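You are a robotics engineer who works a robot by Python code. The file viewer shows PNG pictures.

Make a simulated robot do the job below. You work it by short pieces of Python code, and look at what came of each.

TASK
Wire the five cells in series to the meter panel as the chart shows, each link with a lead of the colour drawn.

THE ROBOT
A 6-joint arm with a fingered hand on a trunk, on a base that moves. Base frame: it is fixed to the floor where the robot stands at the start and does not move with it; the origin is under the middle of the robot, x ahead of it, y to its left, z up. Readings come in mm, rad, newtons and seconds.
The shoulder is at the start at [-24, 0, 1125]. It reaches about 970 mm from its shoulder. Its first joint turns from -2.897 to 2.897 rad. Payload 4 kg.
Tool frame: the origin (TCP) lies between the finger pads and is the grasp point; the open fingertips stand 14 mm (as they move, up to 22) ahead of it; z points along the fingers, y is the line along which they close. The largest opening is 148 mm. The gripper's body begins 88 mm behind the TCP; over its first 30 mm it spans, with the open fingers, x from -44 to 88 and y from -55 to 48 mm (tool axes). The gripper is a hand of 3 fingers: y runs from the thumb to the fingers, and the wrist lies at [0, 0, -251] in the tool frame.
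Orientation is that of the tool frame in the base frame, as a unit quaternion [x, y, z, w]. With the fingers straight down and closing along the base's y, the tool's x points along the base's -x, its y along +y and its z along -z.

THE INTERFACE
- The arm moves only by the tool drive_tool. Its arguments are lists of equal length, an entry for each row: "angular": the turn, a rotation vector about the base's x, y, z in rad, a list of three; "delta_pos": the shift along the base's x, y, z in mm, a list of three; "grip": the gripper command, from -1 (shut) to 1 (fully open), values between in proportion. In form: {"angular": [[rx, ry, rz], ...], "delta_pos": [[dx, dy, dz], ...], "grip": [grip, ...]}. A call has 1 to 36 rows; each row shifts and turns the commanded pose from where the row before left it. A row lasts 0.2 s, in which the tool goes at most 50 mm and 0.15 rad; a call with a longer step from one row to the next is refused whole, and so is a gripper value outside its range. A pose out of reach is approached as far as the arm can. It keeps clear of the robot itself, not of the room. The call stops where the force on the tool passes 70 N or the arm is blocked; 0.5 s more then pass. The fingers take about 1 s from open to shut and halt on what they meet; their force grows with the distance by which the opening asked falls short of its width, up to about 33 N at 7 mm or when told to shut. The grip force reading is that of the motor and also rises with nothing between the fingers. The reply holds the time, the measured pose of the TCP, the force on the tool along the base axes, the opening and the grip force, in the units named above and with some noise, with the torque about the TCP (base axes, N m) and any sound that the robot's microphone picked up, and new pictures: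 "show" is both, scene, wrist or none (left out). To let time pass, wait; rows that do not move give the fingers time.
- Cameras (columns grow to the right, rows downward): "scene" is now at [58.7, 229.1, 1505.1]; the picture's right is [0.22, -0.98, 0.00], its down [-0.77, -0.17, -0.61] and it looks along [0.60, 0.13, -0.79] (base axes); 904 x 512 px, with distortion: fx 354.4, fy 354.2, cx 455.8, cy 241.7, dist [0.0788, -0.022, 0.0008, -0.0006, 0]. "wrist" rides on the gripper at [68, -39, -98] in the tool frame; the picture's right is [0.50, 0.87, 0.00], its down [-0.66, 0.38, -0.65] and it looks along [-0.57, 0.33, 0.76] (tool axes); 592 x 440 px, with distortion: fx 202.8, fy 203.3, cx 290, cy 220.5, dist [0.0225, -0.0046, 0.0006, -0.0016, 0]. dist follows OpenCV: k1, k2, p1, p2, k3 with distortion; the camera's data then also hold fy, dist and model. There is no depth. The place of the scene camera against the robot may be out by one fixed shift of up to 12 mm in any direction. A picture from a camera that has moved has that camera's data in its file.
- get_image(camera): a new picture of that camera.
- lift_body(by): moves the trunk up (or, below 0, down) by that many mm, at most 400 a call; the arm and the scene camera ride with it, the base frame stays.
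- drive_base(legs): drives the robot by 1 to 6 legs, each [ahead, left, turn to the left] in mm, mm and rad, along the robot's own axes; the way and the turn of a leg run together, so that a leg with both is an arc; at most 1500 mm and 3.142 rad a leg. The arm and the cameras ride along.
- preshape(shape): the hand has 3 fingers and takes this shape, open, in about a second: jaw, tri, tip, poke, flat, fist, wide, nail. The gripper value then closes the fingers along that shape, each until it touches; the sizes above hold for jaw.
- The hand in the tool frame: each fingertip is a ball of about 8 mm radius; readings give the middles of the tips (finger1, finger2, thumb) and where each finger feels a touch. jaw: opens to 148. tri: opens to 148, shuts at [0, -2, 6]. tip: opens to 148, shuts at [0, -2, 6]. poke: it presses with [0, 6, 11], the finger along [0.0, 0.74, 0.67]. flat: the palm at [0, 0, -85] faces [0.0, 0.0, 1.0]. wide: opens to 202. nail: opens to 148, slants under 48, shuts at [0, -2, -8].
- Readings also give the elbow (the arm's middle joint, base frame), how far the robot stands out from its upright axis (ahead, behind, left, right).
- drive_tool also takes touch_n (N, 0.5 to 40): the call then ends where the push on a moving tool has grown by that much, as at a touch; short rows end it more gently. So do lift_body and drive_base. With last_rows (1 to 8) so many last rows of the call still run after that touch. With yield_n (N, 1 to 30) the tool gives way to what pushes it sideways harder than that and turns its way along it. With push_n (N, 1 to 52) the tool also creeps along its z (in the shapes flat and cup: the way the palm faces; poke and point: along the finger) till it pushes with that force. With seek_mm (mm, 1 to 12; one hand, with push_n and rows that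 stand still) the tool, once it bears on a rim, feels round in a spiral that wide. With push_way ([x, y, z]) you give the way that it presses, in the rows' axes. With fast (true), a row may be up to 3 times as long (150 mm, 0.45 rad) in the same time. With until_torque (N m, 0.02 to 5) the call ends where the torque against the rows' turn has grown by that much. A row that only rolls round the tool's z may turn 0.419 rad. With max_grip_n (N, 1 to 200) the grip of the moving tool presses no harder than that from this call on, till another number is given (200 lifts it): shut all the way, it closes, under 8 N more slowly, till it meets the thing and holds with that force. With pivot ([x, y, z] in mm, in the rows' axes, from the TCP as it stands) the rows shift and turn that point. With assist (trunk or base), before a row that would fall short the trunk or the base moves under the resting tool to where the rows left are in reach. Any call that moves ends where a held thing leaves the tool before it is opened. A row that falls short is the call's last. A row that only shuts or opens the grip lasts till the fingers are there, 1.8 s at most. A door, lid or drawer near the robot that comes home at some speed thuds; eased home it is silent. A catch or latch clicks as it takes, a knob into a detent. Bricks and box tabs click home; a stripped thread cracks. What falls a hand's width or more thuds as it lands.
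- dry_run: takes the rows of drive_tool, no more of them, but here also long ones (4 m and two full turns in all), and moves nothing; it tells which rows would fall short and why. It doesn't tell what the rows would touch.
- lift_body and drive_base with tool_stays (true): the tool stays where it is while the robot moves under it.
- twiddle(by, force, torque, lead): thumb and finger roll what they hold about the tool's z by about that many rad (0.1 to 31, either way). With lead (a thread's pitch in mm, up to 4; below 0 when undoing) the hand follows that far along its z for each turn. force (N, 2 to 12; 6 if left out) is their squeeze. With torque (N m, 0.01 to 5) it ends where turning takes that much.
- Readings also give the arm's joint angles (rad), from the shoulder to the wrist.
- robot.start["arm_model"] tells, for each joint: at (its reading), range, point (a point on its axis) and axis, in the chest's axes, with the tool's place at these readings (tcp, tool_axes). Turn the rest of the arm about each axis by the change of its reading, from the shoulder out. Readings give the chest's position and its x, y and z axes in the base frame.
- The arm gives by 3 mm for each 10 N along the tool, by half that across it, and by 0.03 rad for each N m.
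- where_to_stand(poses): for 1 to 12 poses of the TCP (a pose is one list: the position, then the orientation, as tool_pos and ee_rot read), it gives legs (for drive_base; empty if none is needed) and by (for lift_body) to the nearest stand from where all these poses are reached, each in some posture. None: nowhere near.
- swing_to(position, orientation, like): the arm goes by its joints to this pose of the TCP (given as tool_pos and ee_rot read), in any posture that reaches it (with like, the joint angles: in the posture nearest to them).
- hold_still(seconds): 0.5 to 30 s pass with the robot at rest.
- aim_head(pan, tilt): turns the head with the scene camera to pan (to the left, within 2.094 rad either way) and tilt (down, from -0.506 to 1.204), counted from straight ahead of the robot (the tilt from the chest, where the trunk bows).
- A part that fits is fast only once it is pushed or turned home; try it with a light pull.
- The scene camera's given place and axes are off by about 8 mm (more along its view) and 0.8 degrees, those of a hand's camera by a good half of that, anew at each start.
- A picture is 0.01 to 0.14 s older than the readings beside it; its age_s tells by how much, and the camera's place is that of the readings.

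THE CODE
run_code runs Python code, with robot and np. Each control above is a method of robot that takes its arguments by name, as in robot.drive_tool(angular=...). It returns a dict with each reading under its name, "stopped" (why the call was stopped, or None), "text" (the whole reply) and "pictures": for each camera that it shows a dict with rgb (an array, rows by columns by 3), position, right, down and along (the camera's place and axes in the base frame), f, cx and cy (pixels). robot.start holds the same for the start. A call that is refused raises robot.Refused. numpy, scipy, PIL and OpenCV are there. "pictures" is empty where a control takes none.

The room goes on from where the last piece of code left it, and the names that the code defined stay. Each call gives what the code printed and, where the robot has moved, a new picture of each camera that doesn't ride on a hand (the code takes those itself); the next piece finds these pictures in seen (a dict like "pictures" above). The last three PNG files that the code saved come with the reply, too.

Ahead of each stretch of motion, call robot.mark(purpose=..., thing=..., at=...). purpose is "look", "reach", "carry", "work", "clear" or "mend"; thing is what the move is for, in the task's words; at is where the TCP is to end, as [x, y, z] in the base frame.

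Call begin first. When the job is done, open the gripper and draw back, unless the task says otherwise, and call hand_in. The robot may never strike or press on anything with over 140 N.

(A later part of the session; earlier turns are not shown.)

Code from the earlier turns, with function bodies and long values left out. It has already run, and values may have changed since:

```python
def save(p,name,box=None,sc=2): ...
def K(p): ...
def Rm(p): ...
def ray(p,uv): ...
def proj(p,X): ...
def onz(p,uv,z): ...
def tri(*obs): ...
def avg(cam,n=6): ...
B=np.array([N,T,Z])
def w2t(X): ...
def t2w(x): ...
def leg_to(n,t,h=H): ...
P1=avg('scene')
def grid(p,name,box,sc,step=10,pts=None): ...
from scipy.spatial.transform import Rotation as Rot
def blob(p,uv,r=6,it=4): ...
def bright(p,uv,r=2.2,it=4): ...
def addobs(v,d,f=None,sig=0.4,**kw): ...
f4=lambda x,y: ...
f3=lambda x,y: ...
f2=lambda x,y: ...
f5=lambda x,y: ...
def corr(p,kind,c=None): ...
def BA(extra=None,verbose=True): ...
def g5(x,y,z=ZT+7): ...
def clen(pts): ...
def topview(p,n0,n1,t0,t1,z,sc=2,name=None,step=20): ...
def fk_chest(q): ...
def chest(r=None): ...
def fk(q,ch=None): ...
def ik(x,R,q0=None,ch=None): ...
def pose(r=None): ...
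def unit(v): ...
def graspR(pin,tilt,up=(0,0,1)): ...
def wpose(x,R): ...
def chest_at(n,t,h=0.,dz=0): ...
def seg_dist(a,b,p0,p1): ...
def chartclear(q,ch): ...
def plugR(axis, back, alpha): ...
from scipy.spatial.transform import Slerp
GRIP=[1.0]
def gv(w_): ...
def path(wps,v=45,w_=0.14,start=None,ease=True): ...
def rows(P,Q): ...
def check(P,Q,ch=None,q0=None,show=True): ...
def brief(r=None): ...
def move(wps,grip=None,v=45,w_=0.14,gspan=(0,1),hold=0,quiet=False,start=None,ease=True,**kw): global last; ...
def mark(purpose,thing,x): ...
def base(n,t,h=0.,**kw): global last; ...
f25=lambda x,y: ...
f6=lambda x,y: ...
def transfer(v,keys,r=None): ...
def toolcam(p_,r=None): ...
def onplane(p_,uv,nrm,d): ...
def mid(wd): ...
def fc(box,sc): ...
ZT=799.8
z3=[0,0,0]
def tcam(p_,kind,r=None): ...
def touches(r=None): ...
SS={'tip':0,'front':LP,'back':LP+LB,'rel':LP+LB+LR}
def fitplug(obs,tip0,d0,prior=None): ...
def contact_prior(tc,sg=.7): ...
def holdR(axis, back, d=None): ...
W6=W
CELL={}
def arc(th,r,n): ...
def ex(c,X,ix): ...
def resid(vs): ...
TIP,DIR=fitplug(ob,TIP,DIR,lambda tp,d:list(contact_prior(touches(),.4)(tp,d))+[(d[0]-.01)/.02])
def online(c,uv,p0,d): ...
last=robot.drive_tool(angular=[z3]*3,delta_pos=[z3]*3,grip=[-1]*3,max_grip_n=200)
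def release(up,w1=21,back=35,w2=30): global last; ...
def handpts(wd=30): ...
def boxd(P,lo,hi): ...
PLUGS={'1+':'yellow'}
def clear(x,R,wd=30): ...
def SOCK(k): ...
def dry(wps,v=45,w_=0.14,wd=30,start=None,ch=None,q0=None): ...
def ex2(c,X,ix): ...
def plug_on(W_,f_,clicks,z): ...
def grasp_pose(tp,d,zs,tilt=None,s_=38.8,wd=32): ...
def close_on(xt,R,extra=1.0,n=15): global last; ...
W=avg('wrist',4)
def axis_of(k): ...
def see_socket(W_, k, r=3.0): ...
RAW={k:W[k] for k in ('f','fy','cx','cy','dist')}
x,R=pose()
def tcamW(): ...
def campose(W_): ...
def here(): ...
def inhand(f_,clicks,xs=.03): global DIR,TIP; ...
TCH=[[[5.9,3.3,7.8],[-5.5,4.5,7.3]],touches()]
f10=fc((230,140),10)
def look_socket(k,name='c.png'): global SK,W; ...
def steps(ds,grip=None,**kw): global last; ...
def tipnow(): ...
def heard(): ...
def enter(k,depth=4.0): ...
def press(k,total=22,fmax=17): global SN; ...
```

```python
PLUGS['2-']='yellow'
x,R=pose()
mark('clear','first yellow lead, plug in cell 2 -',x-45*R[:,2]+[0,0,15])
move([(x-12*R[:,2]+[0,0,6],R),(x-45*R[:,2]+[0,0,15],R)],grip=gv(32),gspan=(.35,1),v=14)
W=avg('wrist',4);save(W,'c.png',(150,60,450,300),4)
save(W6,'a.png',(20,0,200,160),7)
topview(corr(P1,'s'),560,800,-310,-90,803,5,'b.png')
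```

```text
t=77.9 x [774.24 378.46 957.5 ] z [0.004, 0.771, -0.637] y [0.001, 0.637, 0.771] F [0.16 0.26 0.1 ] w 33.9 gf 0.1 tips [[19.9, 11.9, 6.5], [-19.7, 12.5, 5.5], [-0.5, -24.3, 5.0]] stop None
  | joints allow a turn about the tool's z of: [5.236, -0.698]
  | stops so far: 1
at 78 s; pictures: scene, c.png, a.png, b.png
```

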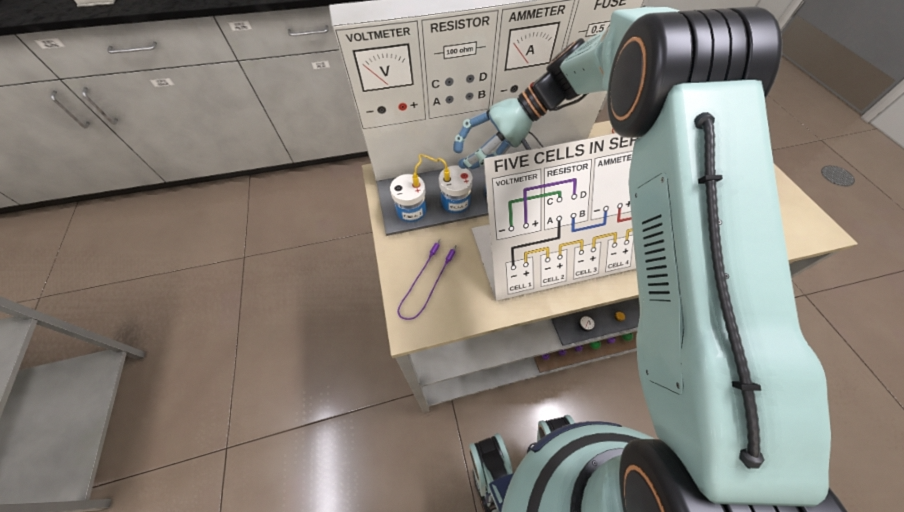

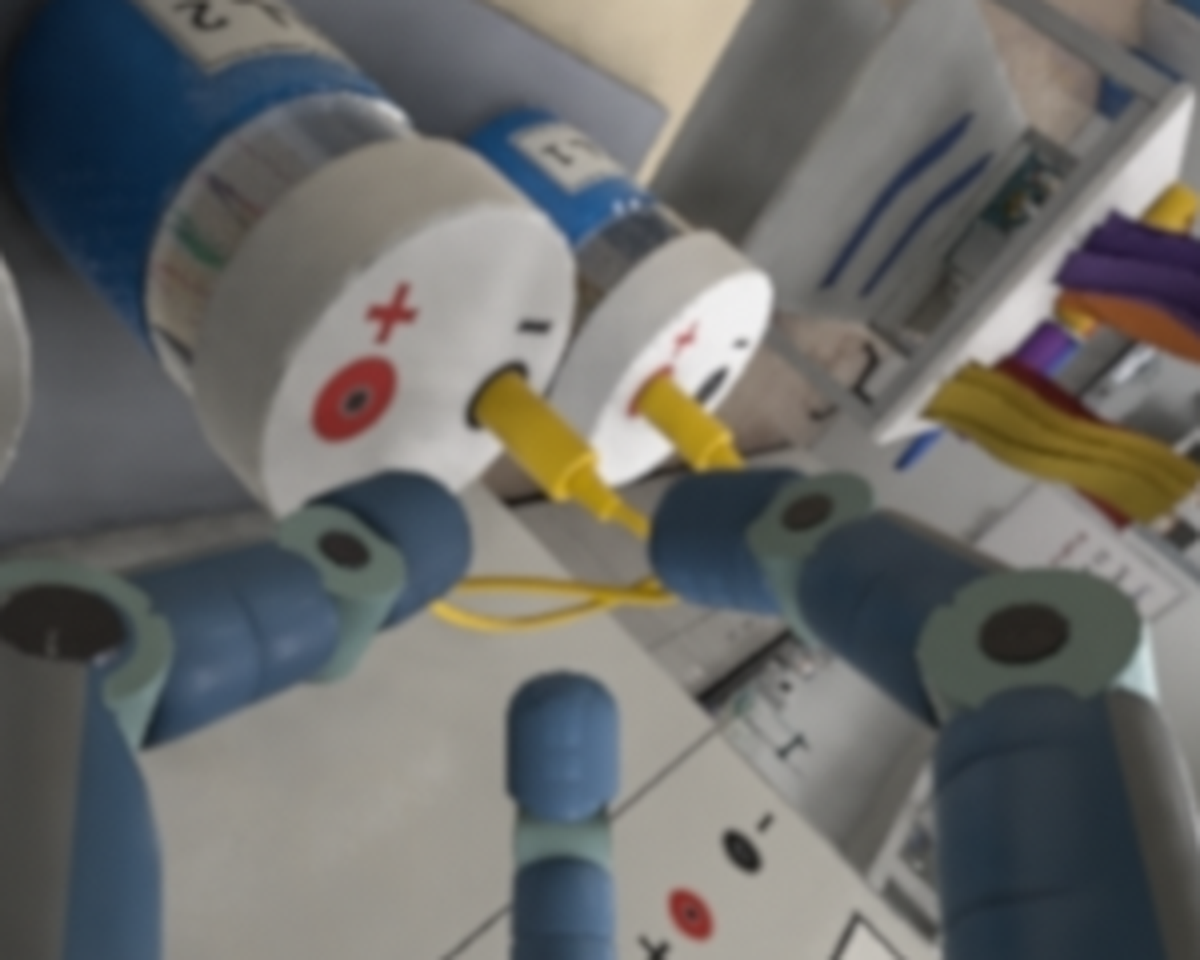

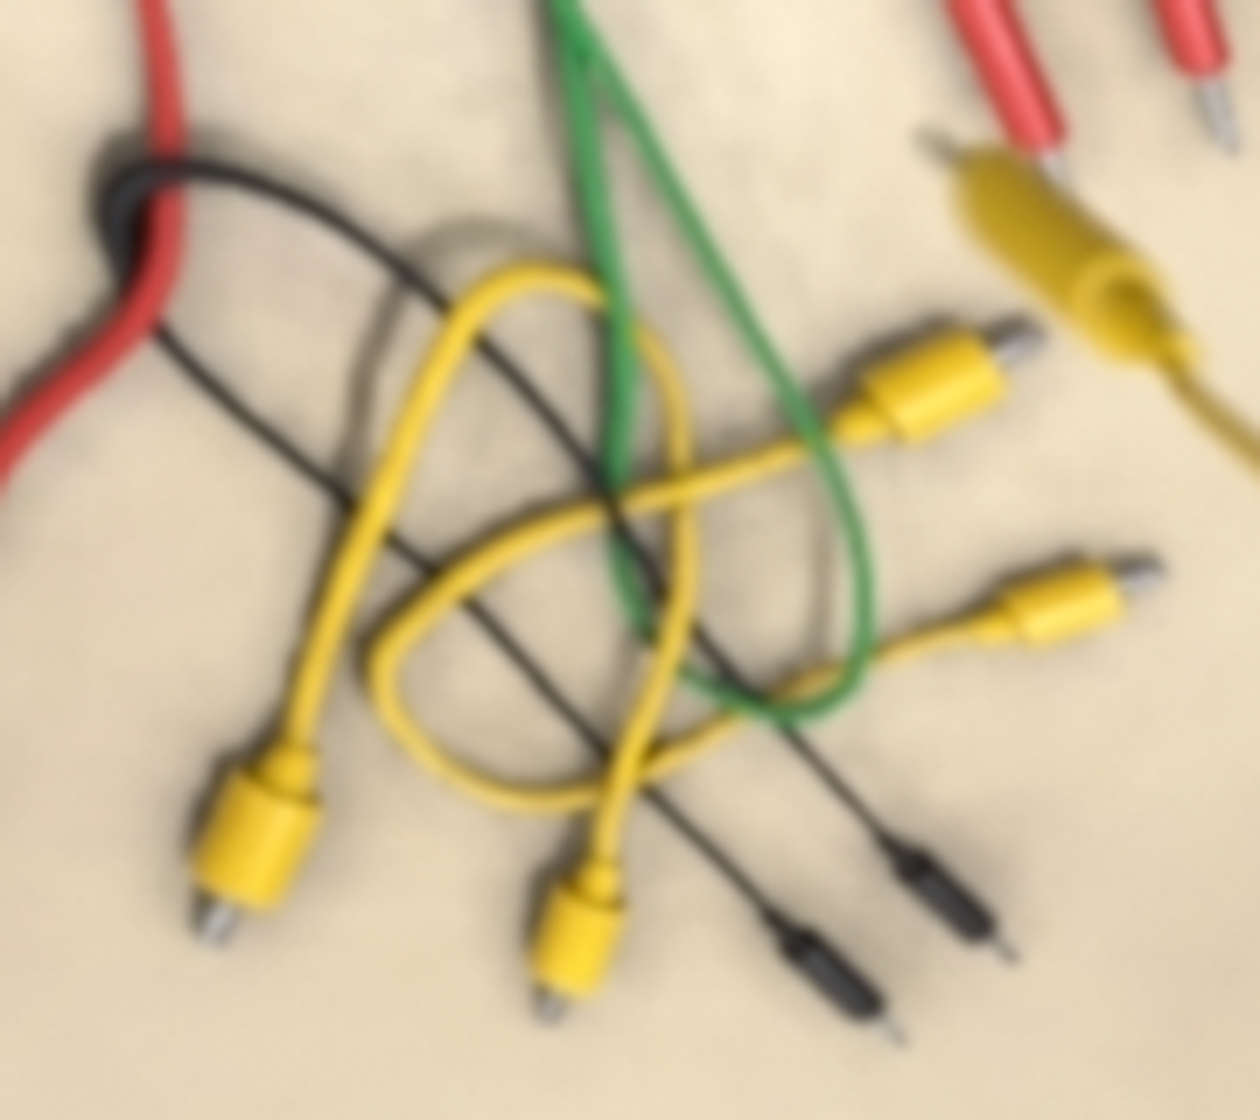

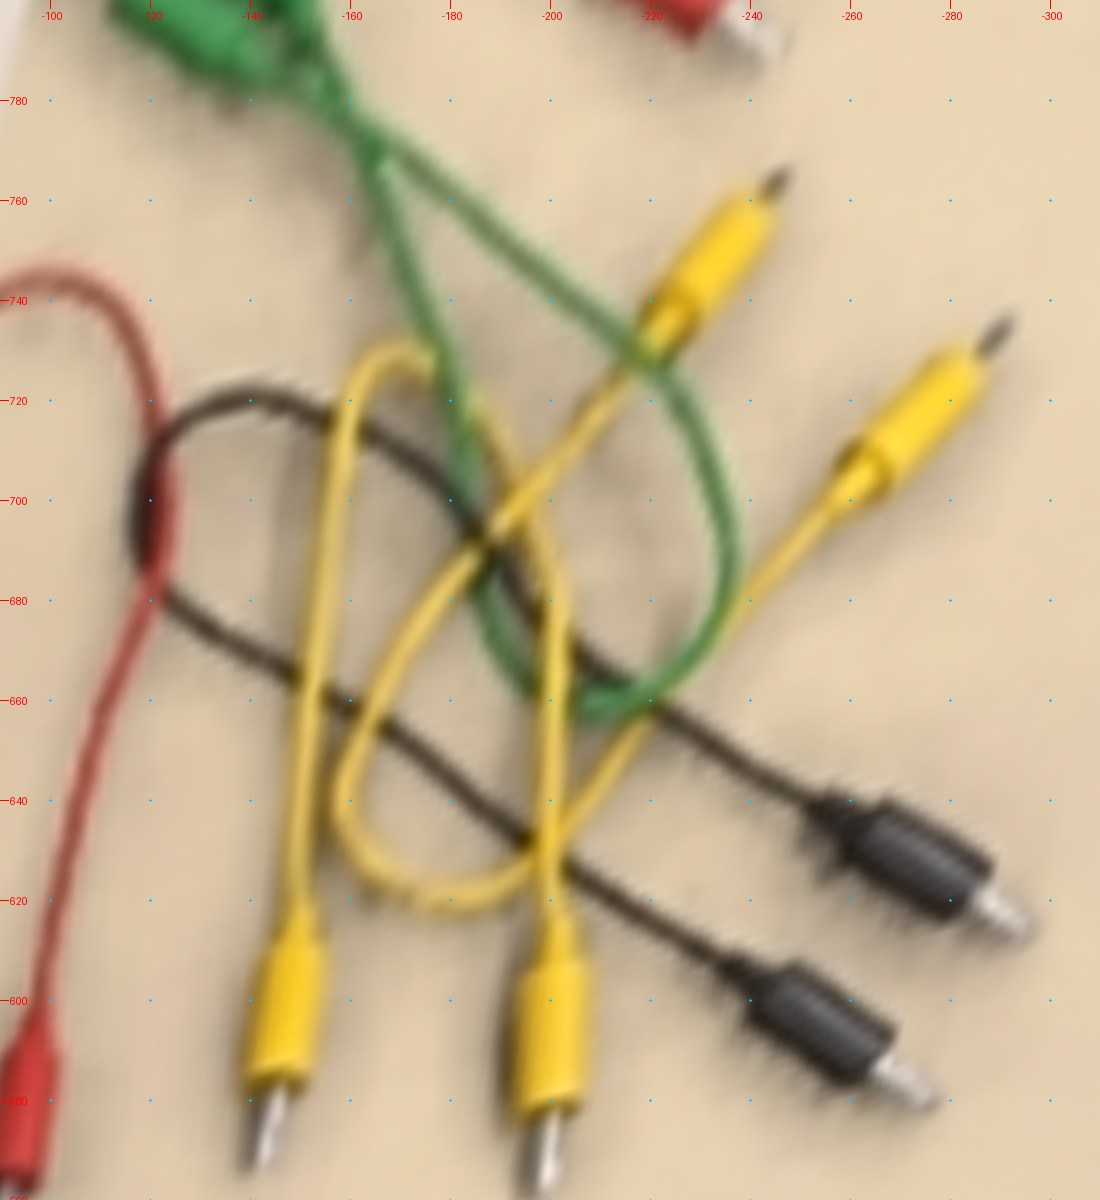

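```python
tp0=np.array([563,-199,806.3]);d0=unit([-1,.03,0])
xt,Rg=grasp_pose(tp0,d0,ZT)
mark('reach','second yellow lead, first plug',xt)
base(182,-108)
xl=xt-55*Rg[:,2]+[0,0,8]
x,R=pose();Rh=Slerp([0,1],Rot.from_matrix([R,Rg]))([.45]).as_matrix()
wp=[((735,-170,955),Rh[0]),(xl,Rg)]
o=dry(wp,v=35)
```

```text
t=82.5 x [777.13 -68.48 956.5 ] z [0.007, 0.771, -0.637] y [0.002, 0.637, 0.771] F [ 0.1   0.17 -0.3 ] w 34.5 gf 0.2 tips [[21.7, 11.9, 6.0], [-19.7, 12.5, 5.5], [-0.5, -24.3, 5.0]] stop None
  | stops so far: 1
base [181.29 -99.86   0.  ] -0.003 [653.0, 278.0, 349.0, 260.0]
rows 17 ikerr 0.0 maxdq 0.15 chart fore/hand 191 171 q min [0.16, 0.76, 1.1, -0.07, 1.27, -2.23] max [0.28, 1.02, 1.24, 0.91, 1.62, -0.12] end [0.16, 1.02, 1.1, -0.07, 1.62, -0.12]
{'panel': (94, 6, 0), 'chart': (99, 15, 16), 'table': (49, 0, 17), 'lids': (101, 0, 0), 'plugs': (463, 0, 0)}
every row is in reach
at 82 s; pictures: scene
```

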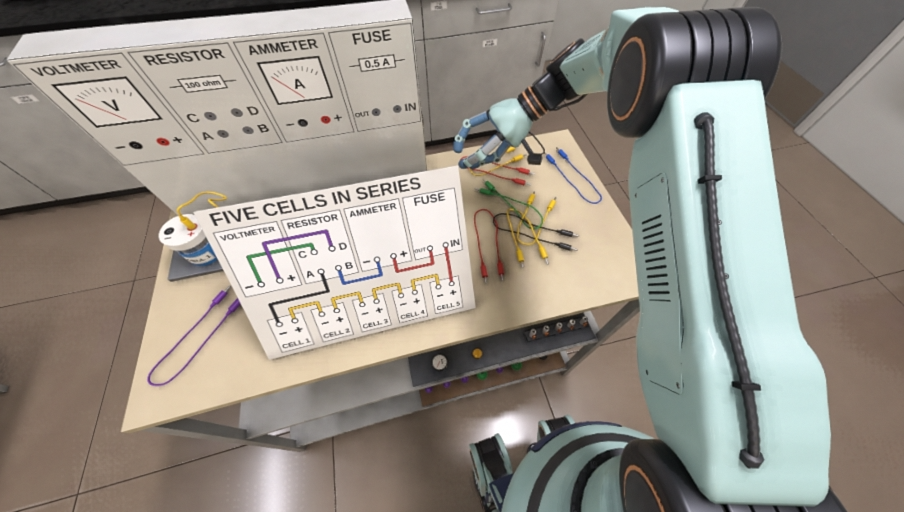

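```python
xl=xt-42*Rg[:,2]+[0,0,3]
wp=[((735,-170,955),Rh[0]),(xl,Rg)]
move(wp,v=38,grip=gv(32),quiet=True)
def look_plug(tp,d,box=(235,125,355,245),sc=9):
    global W,FP
    W=avg('wrist',5); FP=fc(box[:2],sc); grid(W,'c.png',box,sc,10,proj(corr(W,'w'),t2w(np.array([tp-d*s_ for s_ in SS.values()]))))
    print('pred',{k:np.round((proj(corr(W,'w'),t2w(tp-d*s_))[0]+.5-box[:2])*sc).tolist() for k,s_ in SS.items()})
look_plug(tp0,d0); save(W,'b.png',None,2)
```

```text
pred {'tip': [371.0, 289.0], 'front': [473.0, 392.0], 'back': [659.0, 580.0], 'rel': [733.0, 656.0]}
at 86 s; pictures: scene, c.png, b.png
```

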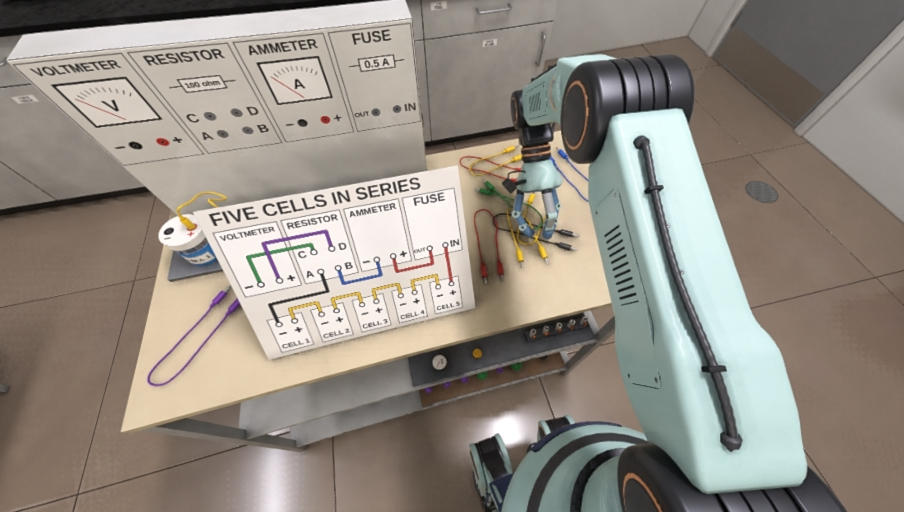

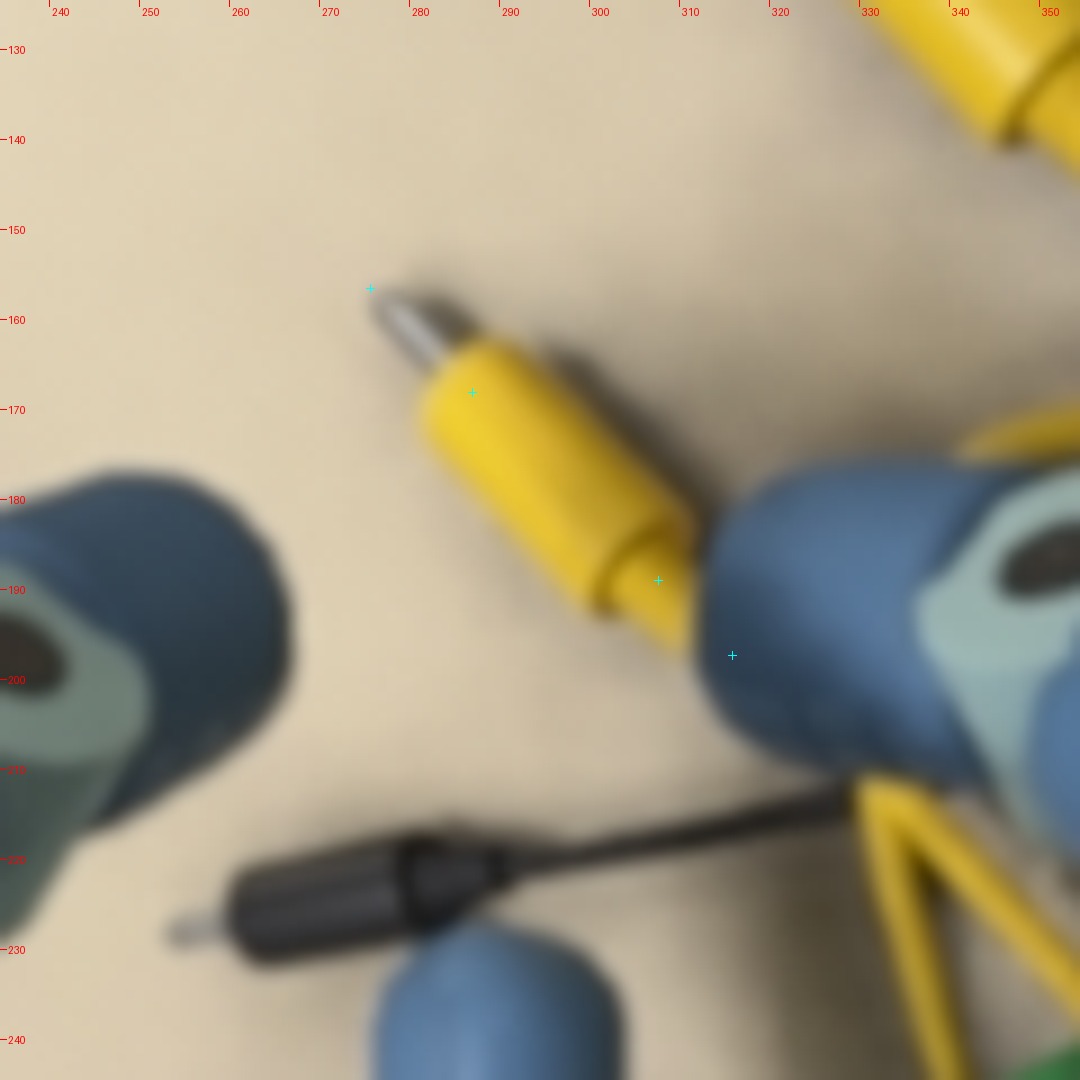

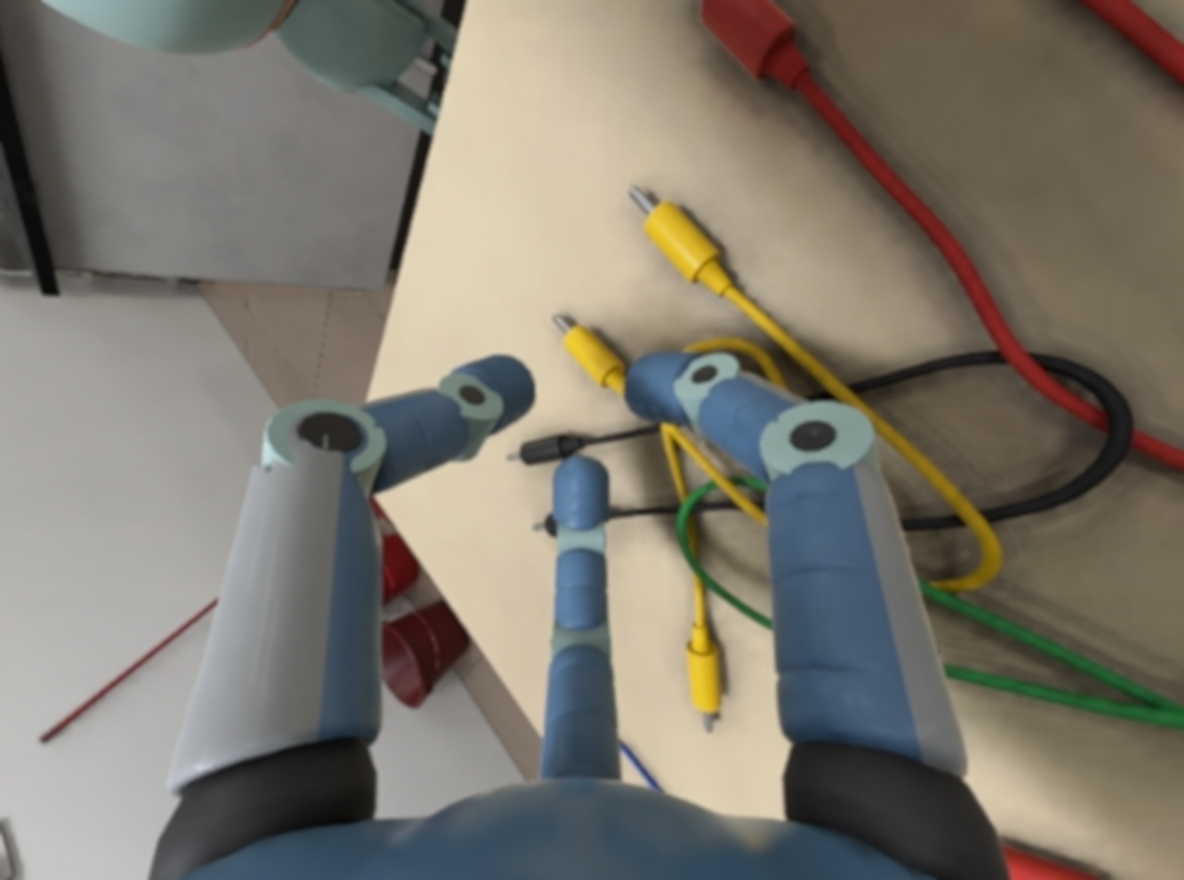

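```python
def close_on(xt,R,extra=1.0,n=15):
    global last,TCH
    x,_=here(); e=xt-x; k=max(1,int(np.ceil((-e[2]+.5)/1.8)))
    steps([np.array([e[0]*(i==0),e[1]*(i==0),(e[2]-.5)/k]) for i in range(k)],touch_n=2.5); print('down',here()[0]-xt,w2t(last['force']),touches())
    dd=(R@np.array([0,3.2,0])+[0,0,-extra])/3
    steps([dd]*3+[0*dd]*2,grip=[gv(27),gv(22.5),gv(18),gv(10),-1.],max_grip_n=n); print('closed',last['fingertips'],touches(),last['gripper_force'],w2t(last['force'])); TCH=[touches()]
def goto_grasp(tp,d,zs,**kw):
    xt,Rg=grasp_pose(tp,d,zs,**kw); move([(xt+[0,0,16]-d*7,Rg),(xt+[0,0,4.5],Rg)],v=16,w_=.1,quiet=True,start=here()); return xt,Rg
def show_hand():
    global W
    if all(touches()[:2]): TCH.append(touches())
    W=avg('wrist',5); grid(W,'c.png',(230,140,330,240),10,10)
tp,d=plug_on(W,FP,{'tip':(380,297),'front':(467,385),'back':(648,568)},ZT)
xt,Rg=goto_grasp(tp,d,ZT); close_on(xt,Rg)
x,R=pose(); mark('carry','second yellow lead out of the pile',(690,-290,1120))
move([(x+[2,0,25],R),(x+[35,-50,110],R)],v=22,hold=1)
show_hand(); S=avg('scene',3); save(S,'a.png',(440,120,660,300),5); save(W,'b.png',None,2)
```

```text
plug tip [ 562.57 -198.98  806.2 ] dir [-1.    0.03 -0.  ] scale 0.94
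down [ 0.55 -1.01 -0.09] [-0.09  0.05  1.1 ] [None, [-23.9, 14.7, 11.0], None]
closed [[10.9, 2.9, 2.1], [-10.9, 3.5, 2.2], [-0.1, -6.1, -0.3]] [[5.5, 3.3, 4.2], [-5.9, 3.4, 4.7], [0.8, -2.0, 3.2]] 15.0 [0.72 0.03 1.4 ]
t=92.9 x [ 634.39 -251.86  928.8 ] z [-0.667, 0.026, -0.744] y [0.744, -0.019, -0.668] F [-0.74 -0.25  0.3 ] w 15.8 gf 15.4 tips [[11.1, 2.6, 3.2], [-10.4, 2.1, 2.5], [-0.5, -6.8, 0.9]] stop None
  | touch: [[6.1, 4.0, 7.2], [-4.9, 2.9, 6.7], -]
  | joints allow a turn about the tool's z of: [3.142, -2.793]
  | stops so far: 1
at 93 s; pictures: scene, c.png, a.png, b.png
```

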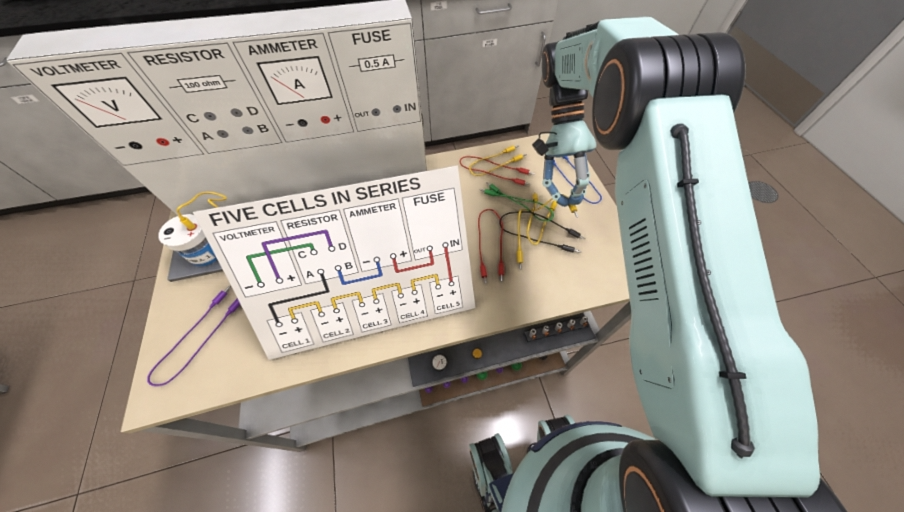

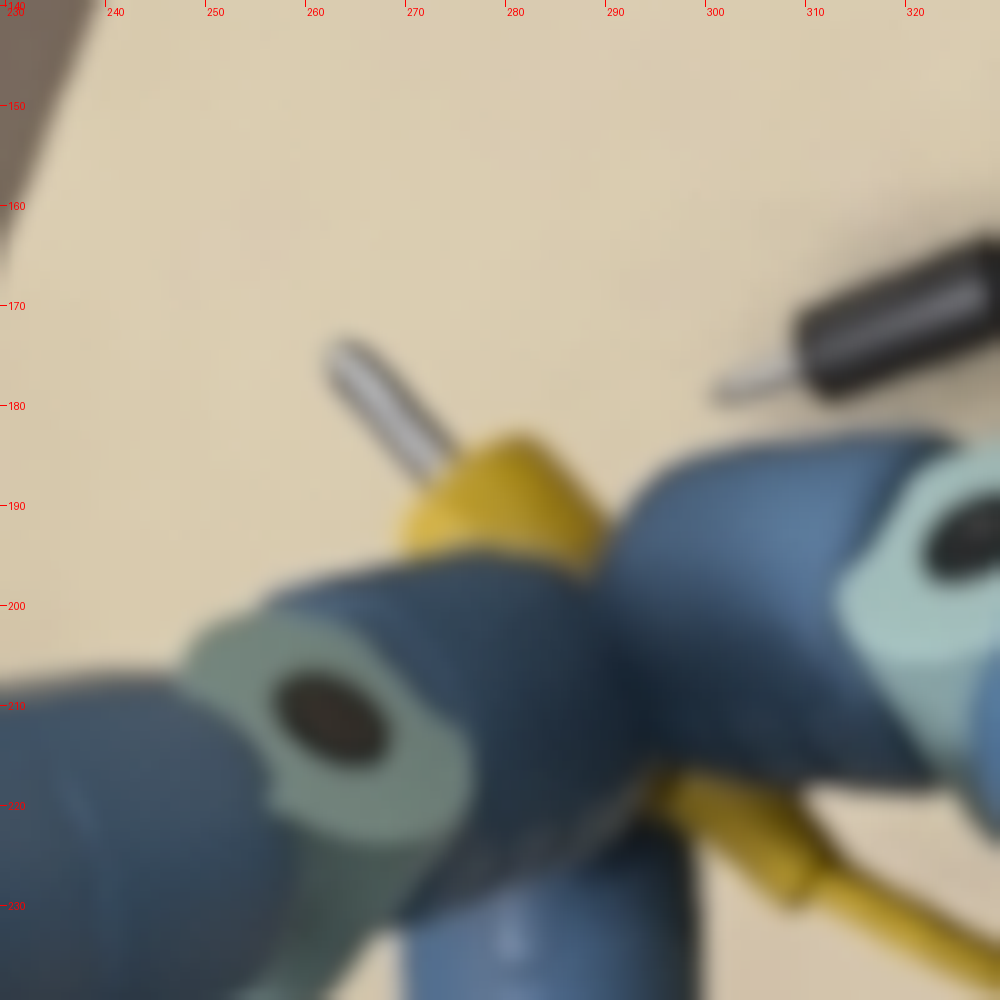

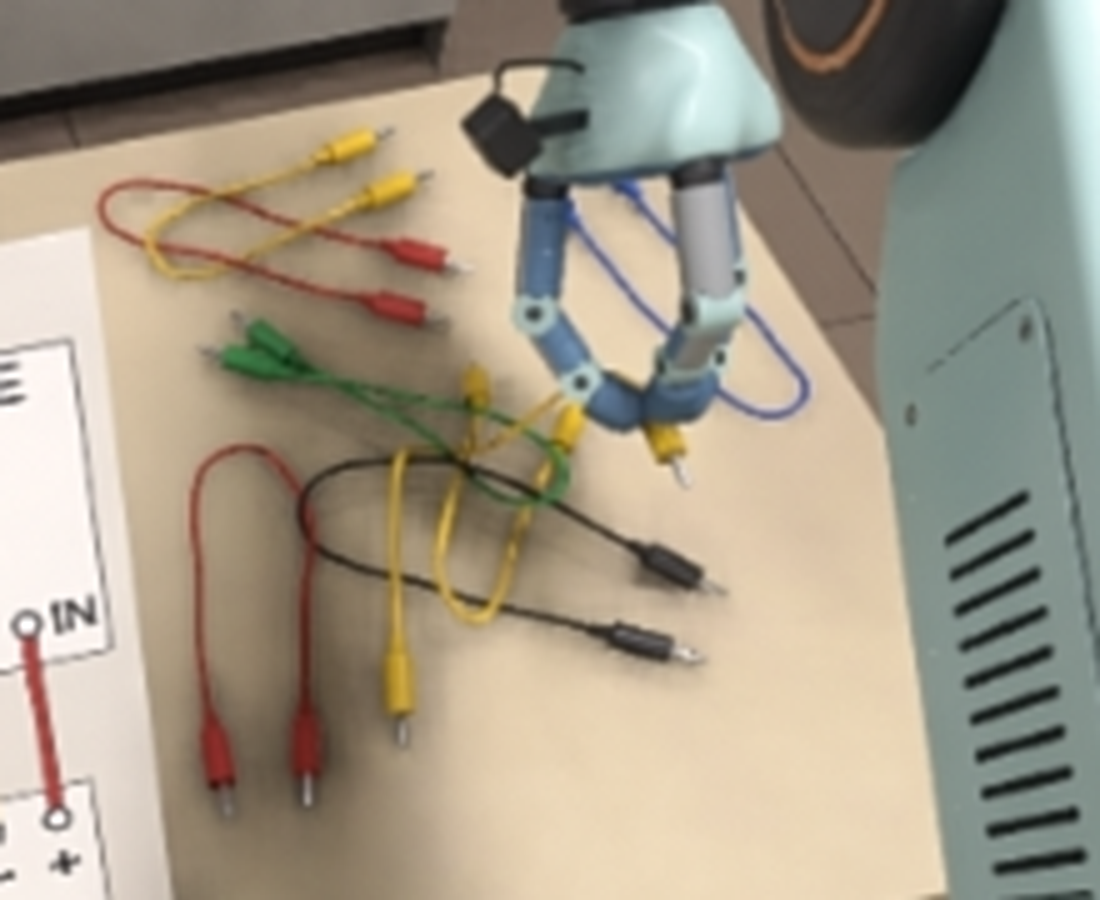

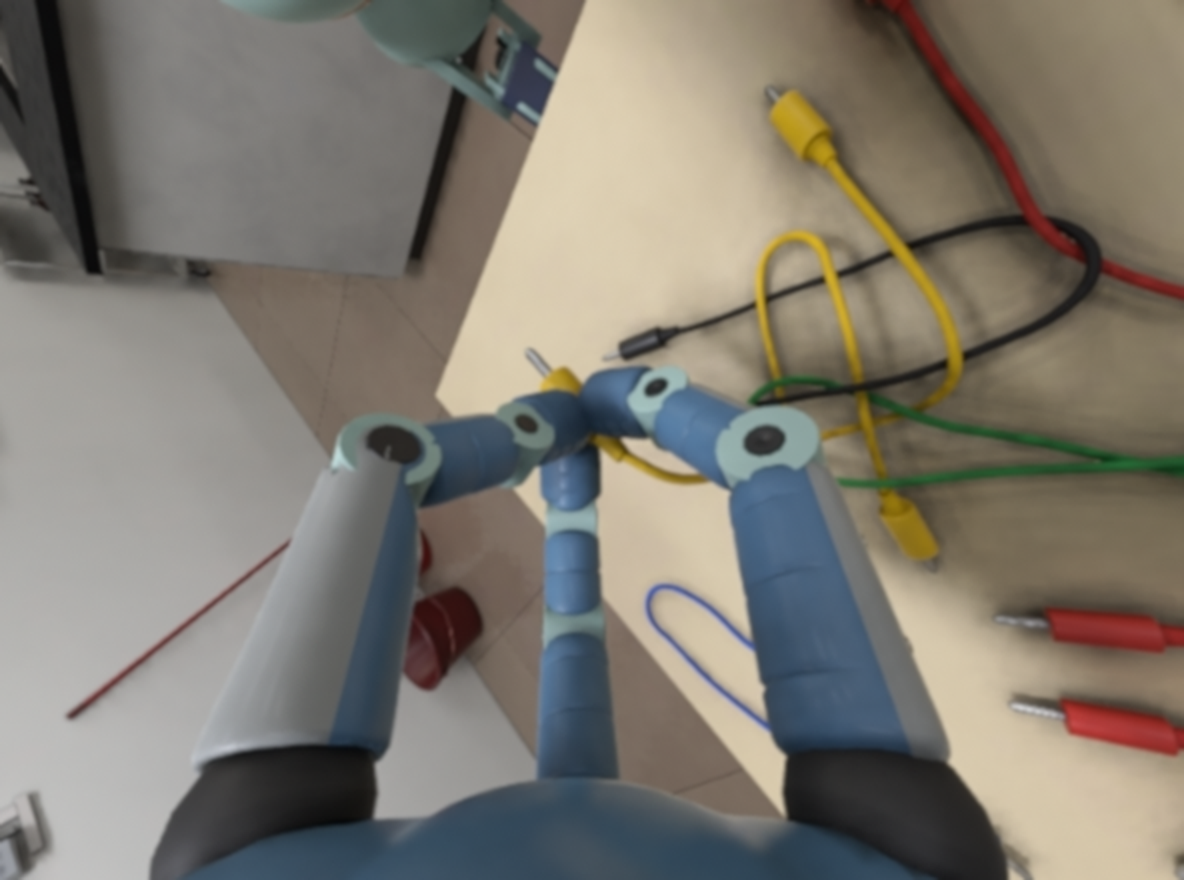

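```python
inhand(f10,{'tip':(337,347),'front':(462,487),'rel':(815,880)})
Ri=holdR((0,0,-1),(-.55,.83,0)); x,R=pose()
print(clear(CELL['2+']-[0,0,17]-Ri@TIP,Ri,8))
Rh=Slerp([0,1],Rot.from_matrix([R,Ri]))([.15,.35]).as_matrix()
wp=[((645,-340,925),Rh[0]),((650,-420,940),Rh[1])]
o=dry(wp,v=20)
move(wp,v=20,w_=.1,hold=1)
W=avg('wrist',2);S=avg('scene',3); save(S,'a.png',(460,120,680,300),5); save(W,'b.png',None,2)
```

```text
tip [ -0.47 -21.11  34.72] dir [-0.021, -0.698, 0.716] alpha 44.3 res [-0.2 -0.4  0.5  0.5 -0.3  0.2 -0.   0.1  0.9 -0.7] sd [0.54 0.38 0.85]
{'panel': (82, 2), 'chart': (61, 9), 'table': (100, 11), 'lids': (0, 11), 'plugs': (5, 11)}
rows 10 ikerr 0.0 maxdq 0.07 chart fore/hand 248 244 q min [0.24, 0.78, 1.05, -0.14, 1.21, -0.2] max [0.51, 0.95, 1.23, -0.11, 1.73, -0.07] end [0.51, 0.78, 1.23, -0.14, 1.21, -0.07]
{'panel': (226, 20, 0), 'chart': (139, 15, 0), 'table': (104, 0, 3), 'lids': (244, 15, 0), 'plugs': (585, 15, 0)}
every row is in reach
t=95.5 x [ 648.01 -420.27  938.8 ] z [-0.256, -0.077, -0.964] y [0.901, -0.379, -0.209] F [ 0.48  0.41 -0.2 ] w 15.8 gf 14.3 tips [[11.1, 2.6, 3.2], [-10.4, 1.8, 2.3], [-0.4, -6.4, 0.3]] stop None
  | touch: [[6.1, 4.0, 9.0], [-4.6, 1.5, 6.8], -]
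  | joints allow a turn about the tool's z of: [2.967, -2.793]
  | stops so far: 1
at 96 s; pictures: scene, a.png, b.png
```

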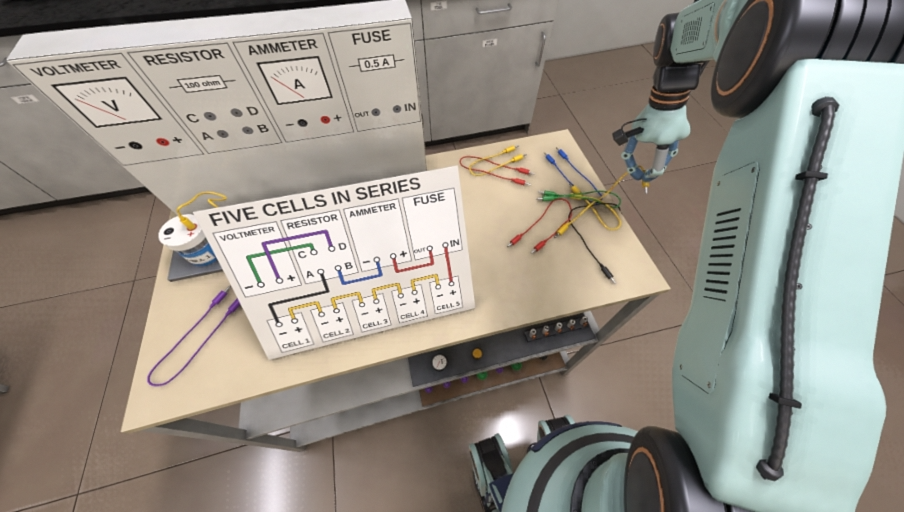

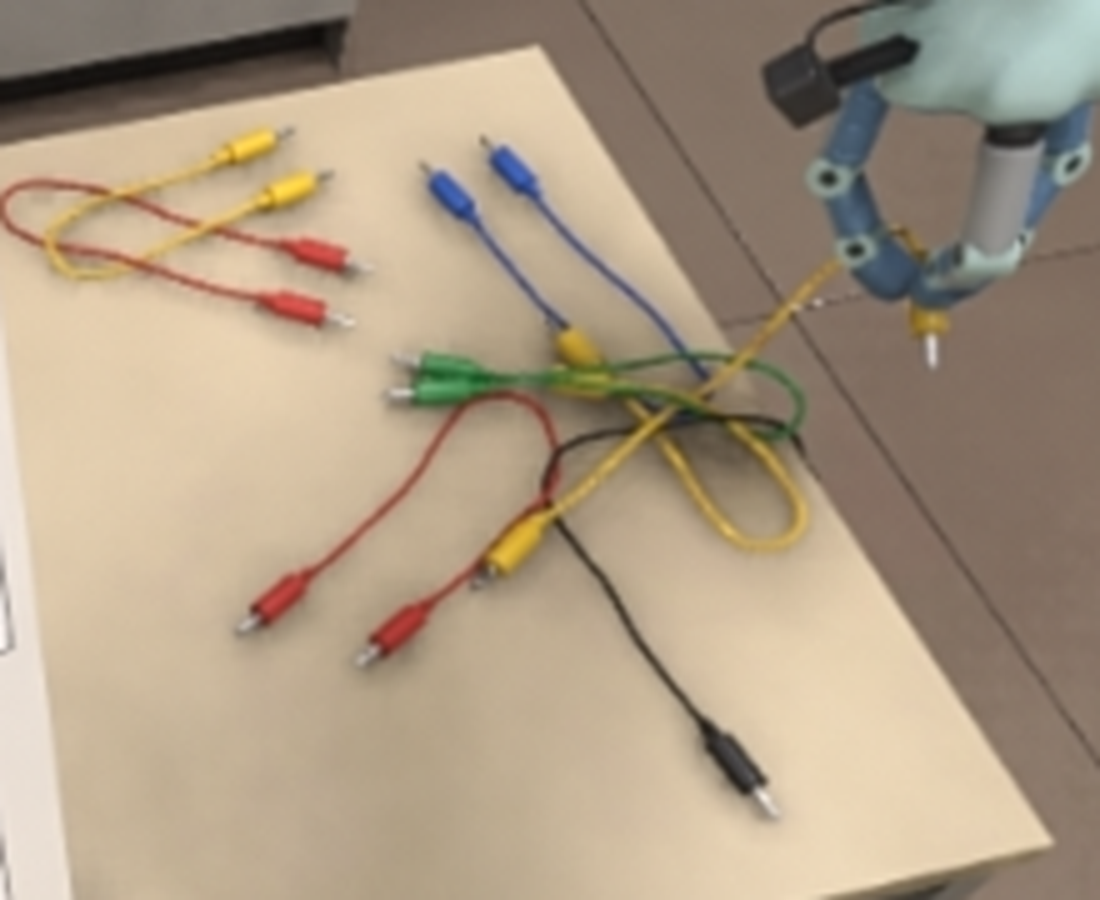

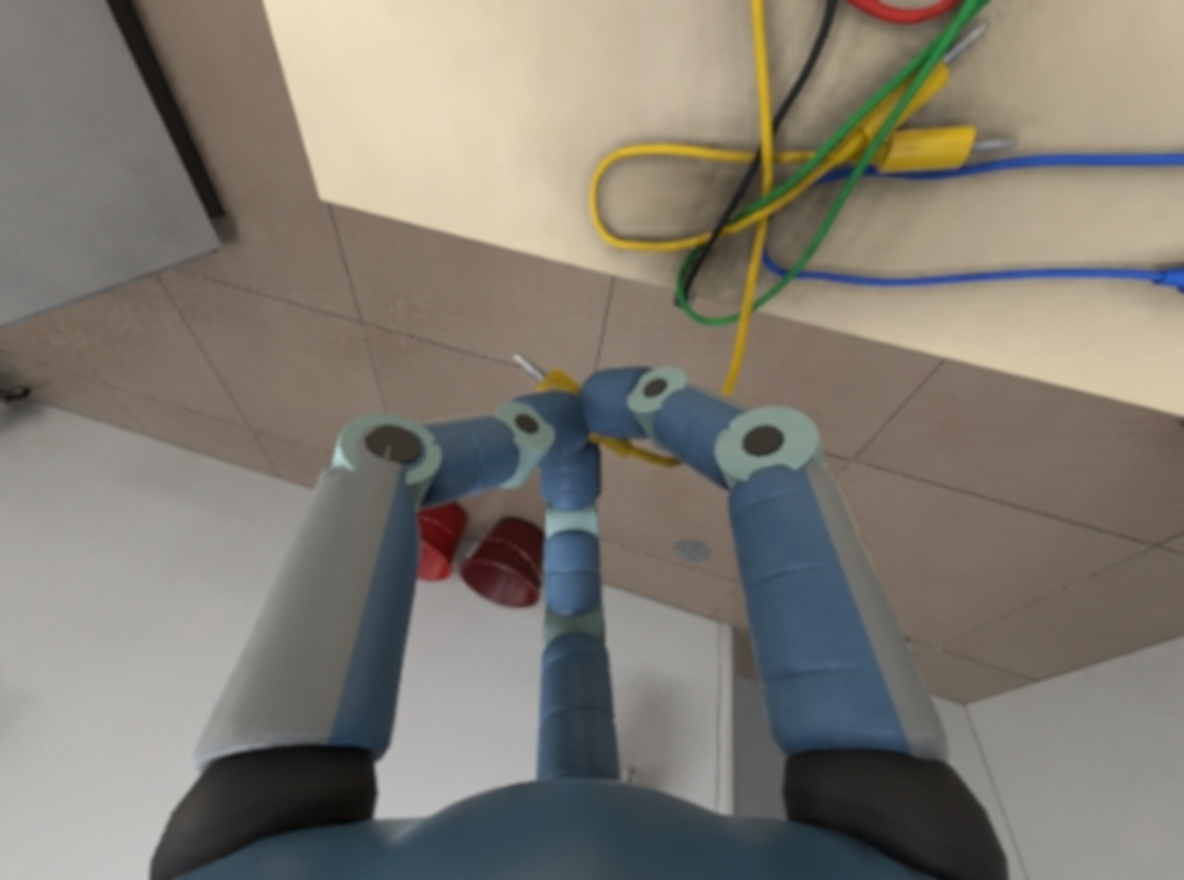

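```python
W=avg('wrist',8);S=avg('scene',8); grid(S,'a.png',(530,165,650,255),10,10); grid(W,'b.png',(280,0,520,200),5,20)
topview(corr(S,'s'),520,900,-470,-100,803,3,'c.png')
```

```text
at 100 s; pictures: a.png, b.png, c.png
```

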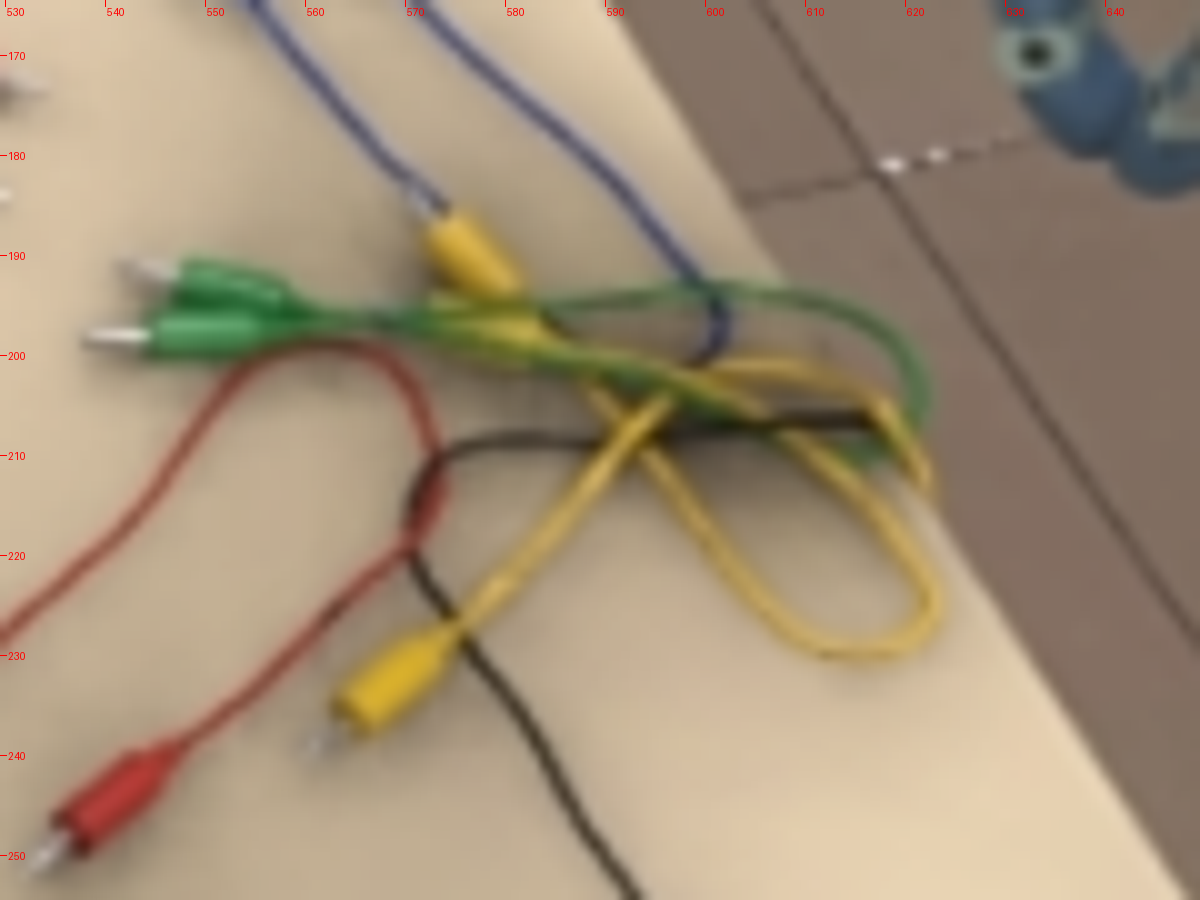

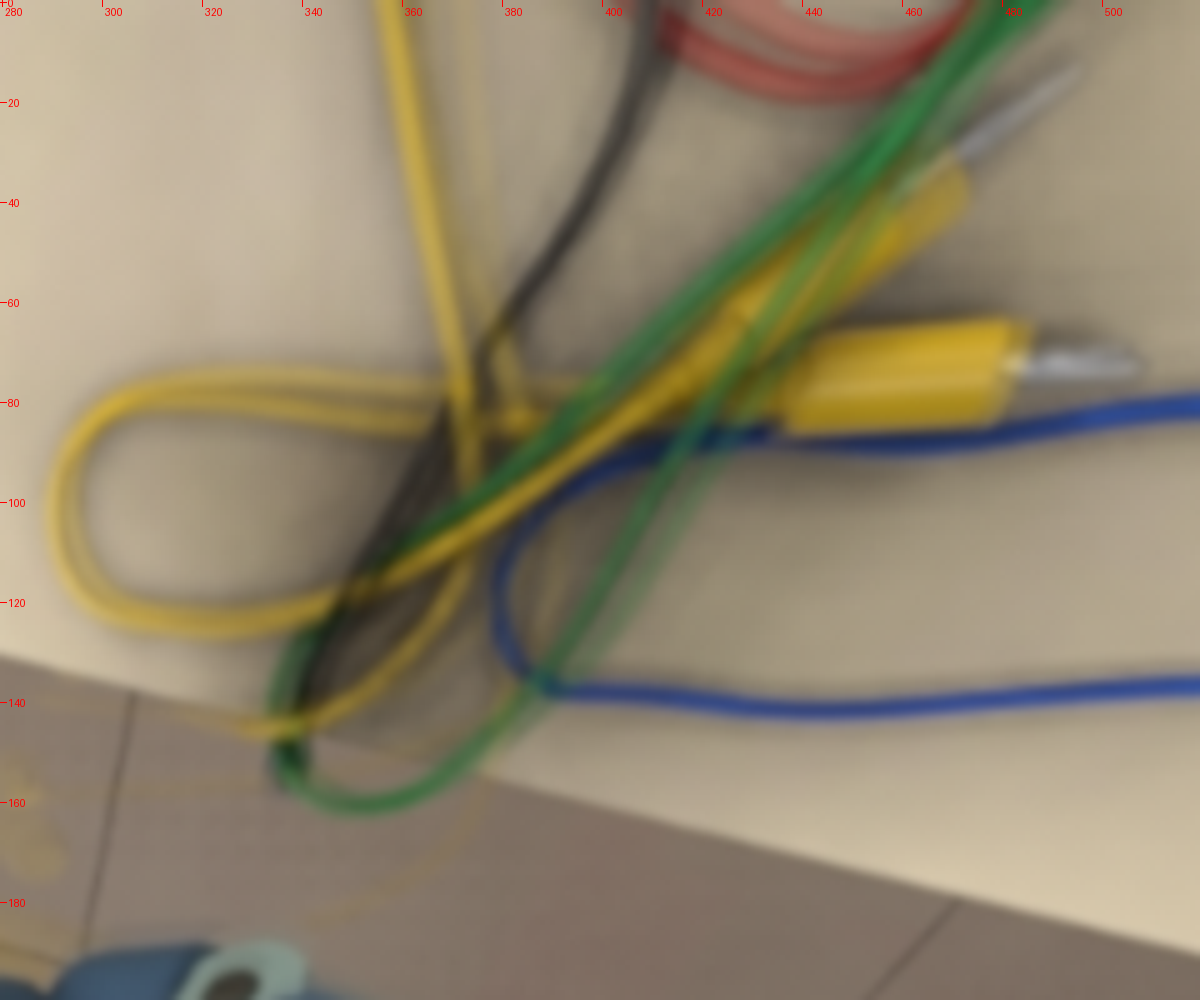

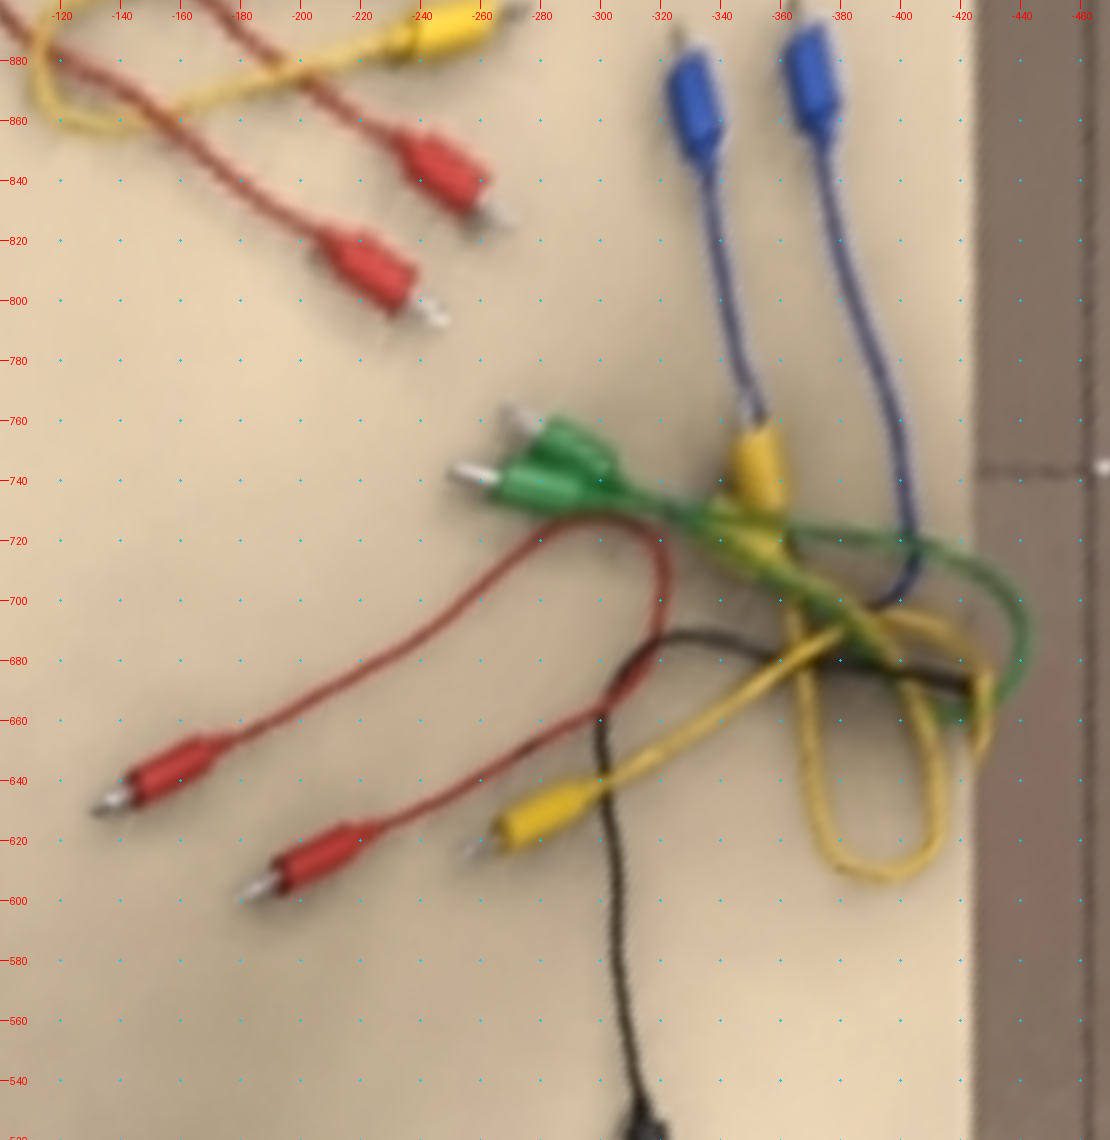

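```python
r=robot.get_image(camera='wrist'); W=r['pictures']['wrist']; print(r['text'])
S=avg('scene',3); W=avg('wrist',3); grid(S,'a.png',(500,165,660,295),7,10); grid(W,'b.png',(220,0,560,240),3.6,20)
```

```text
taken
at 104 s; pictures: a.png, b.png
```

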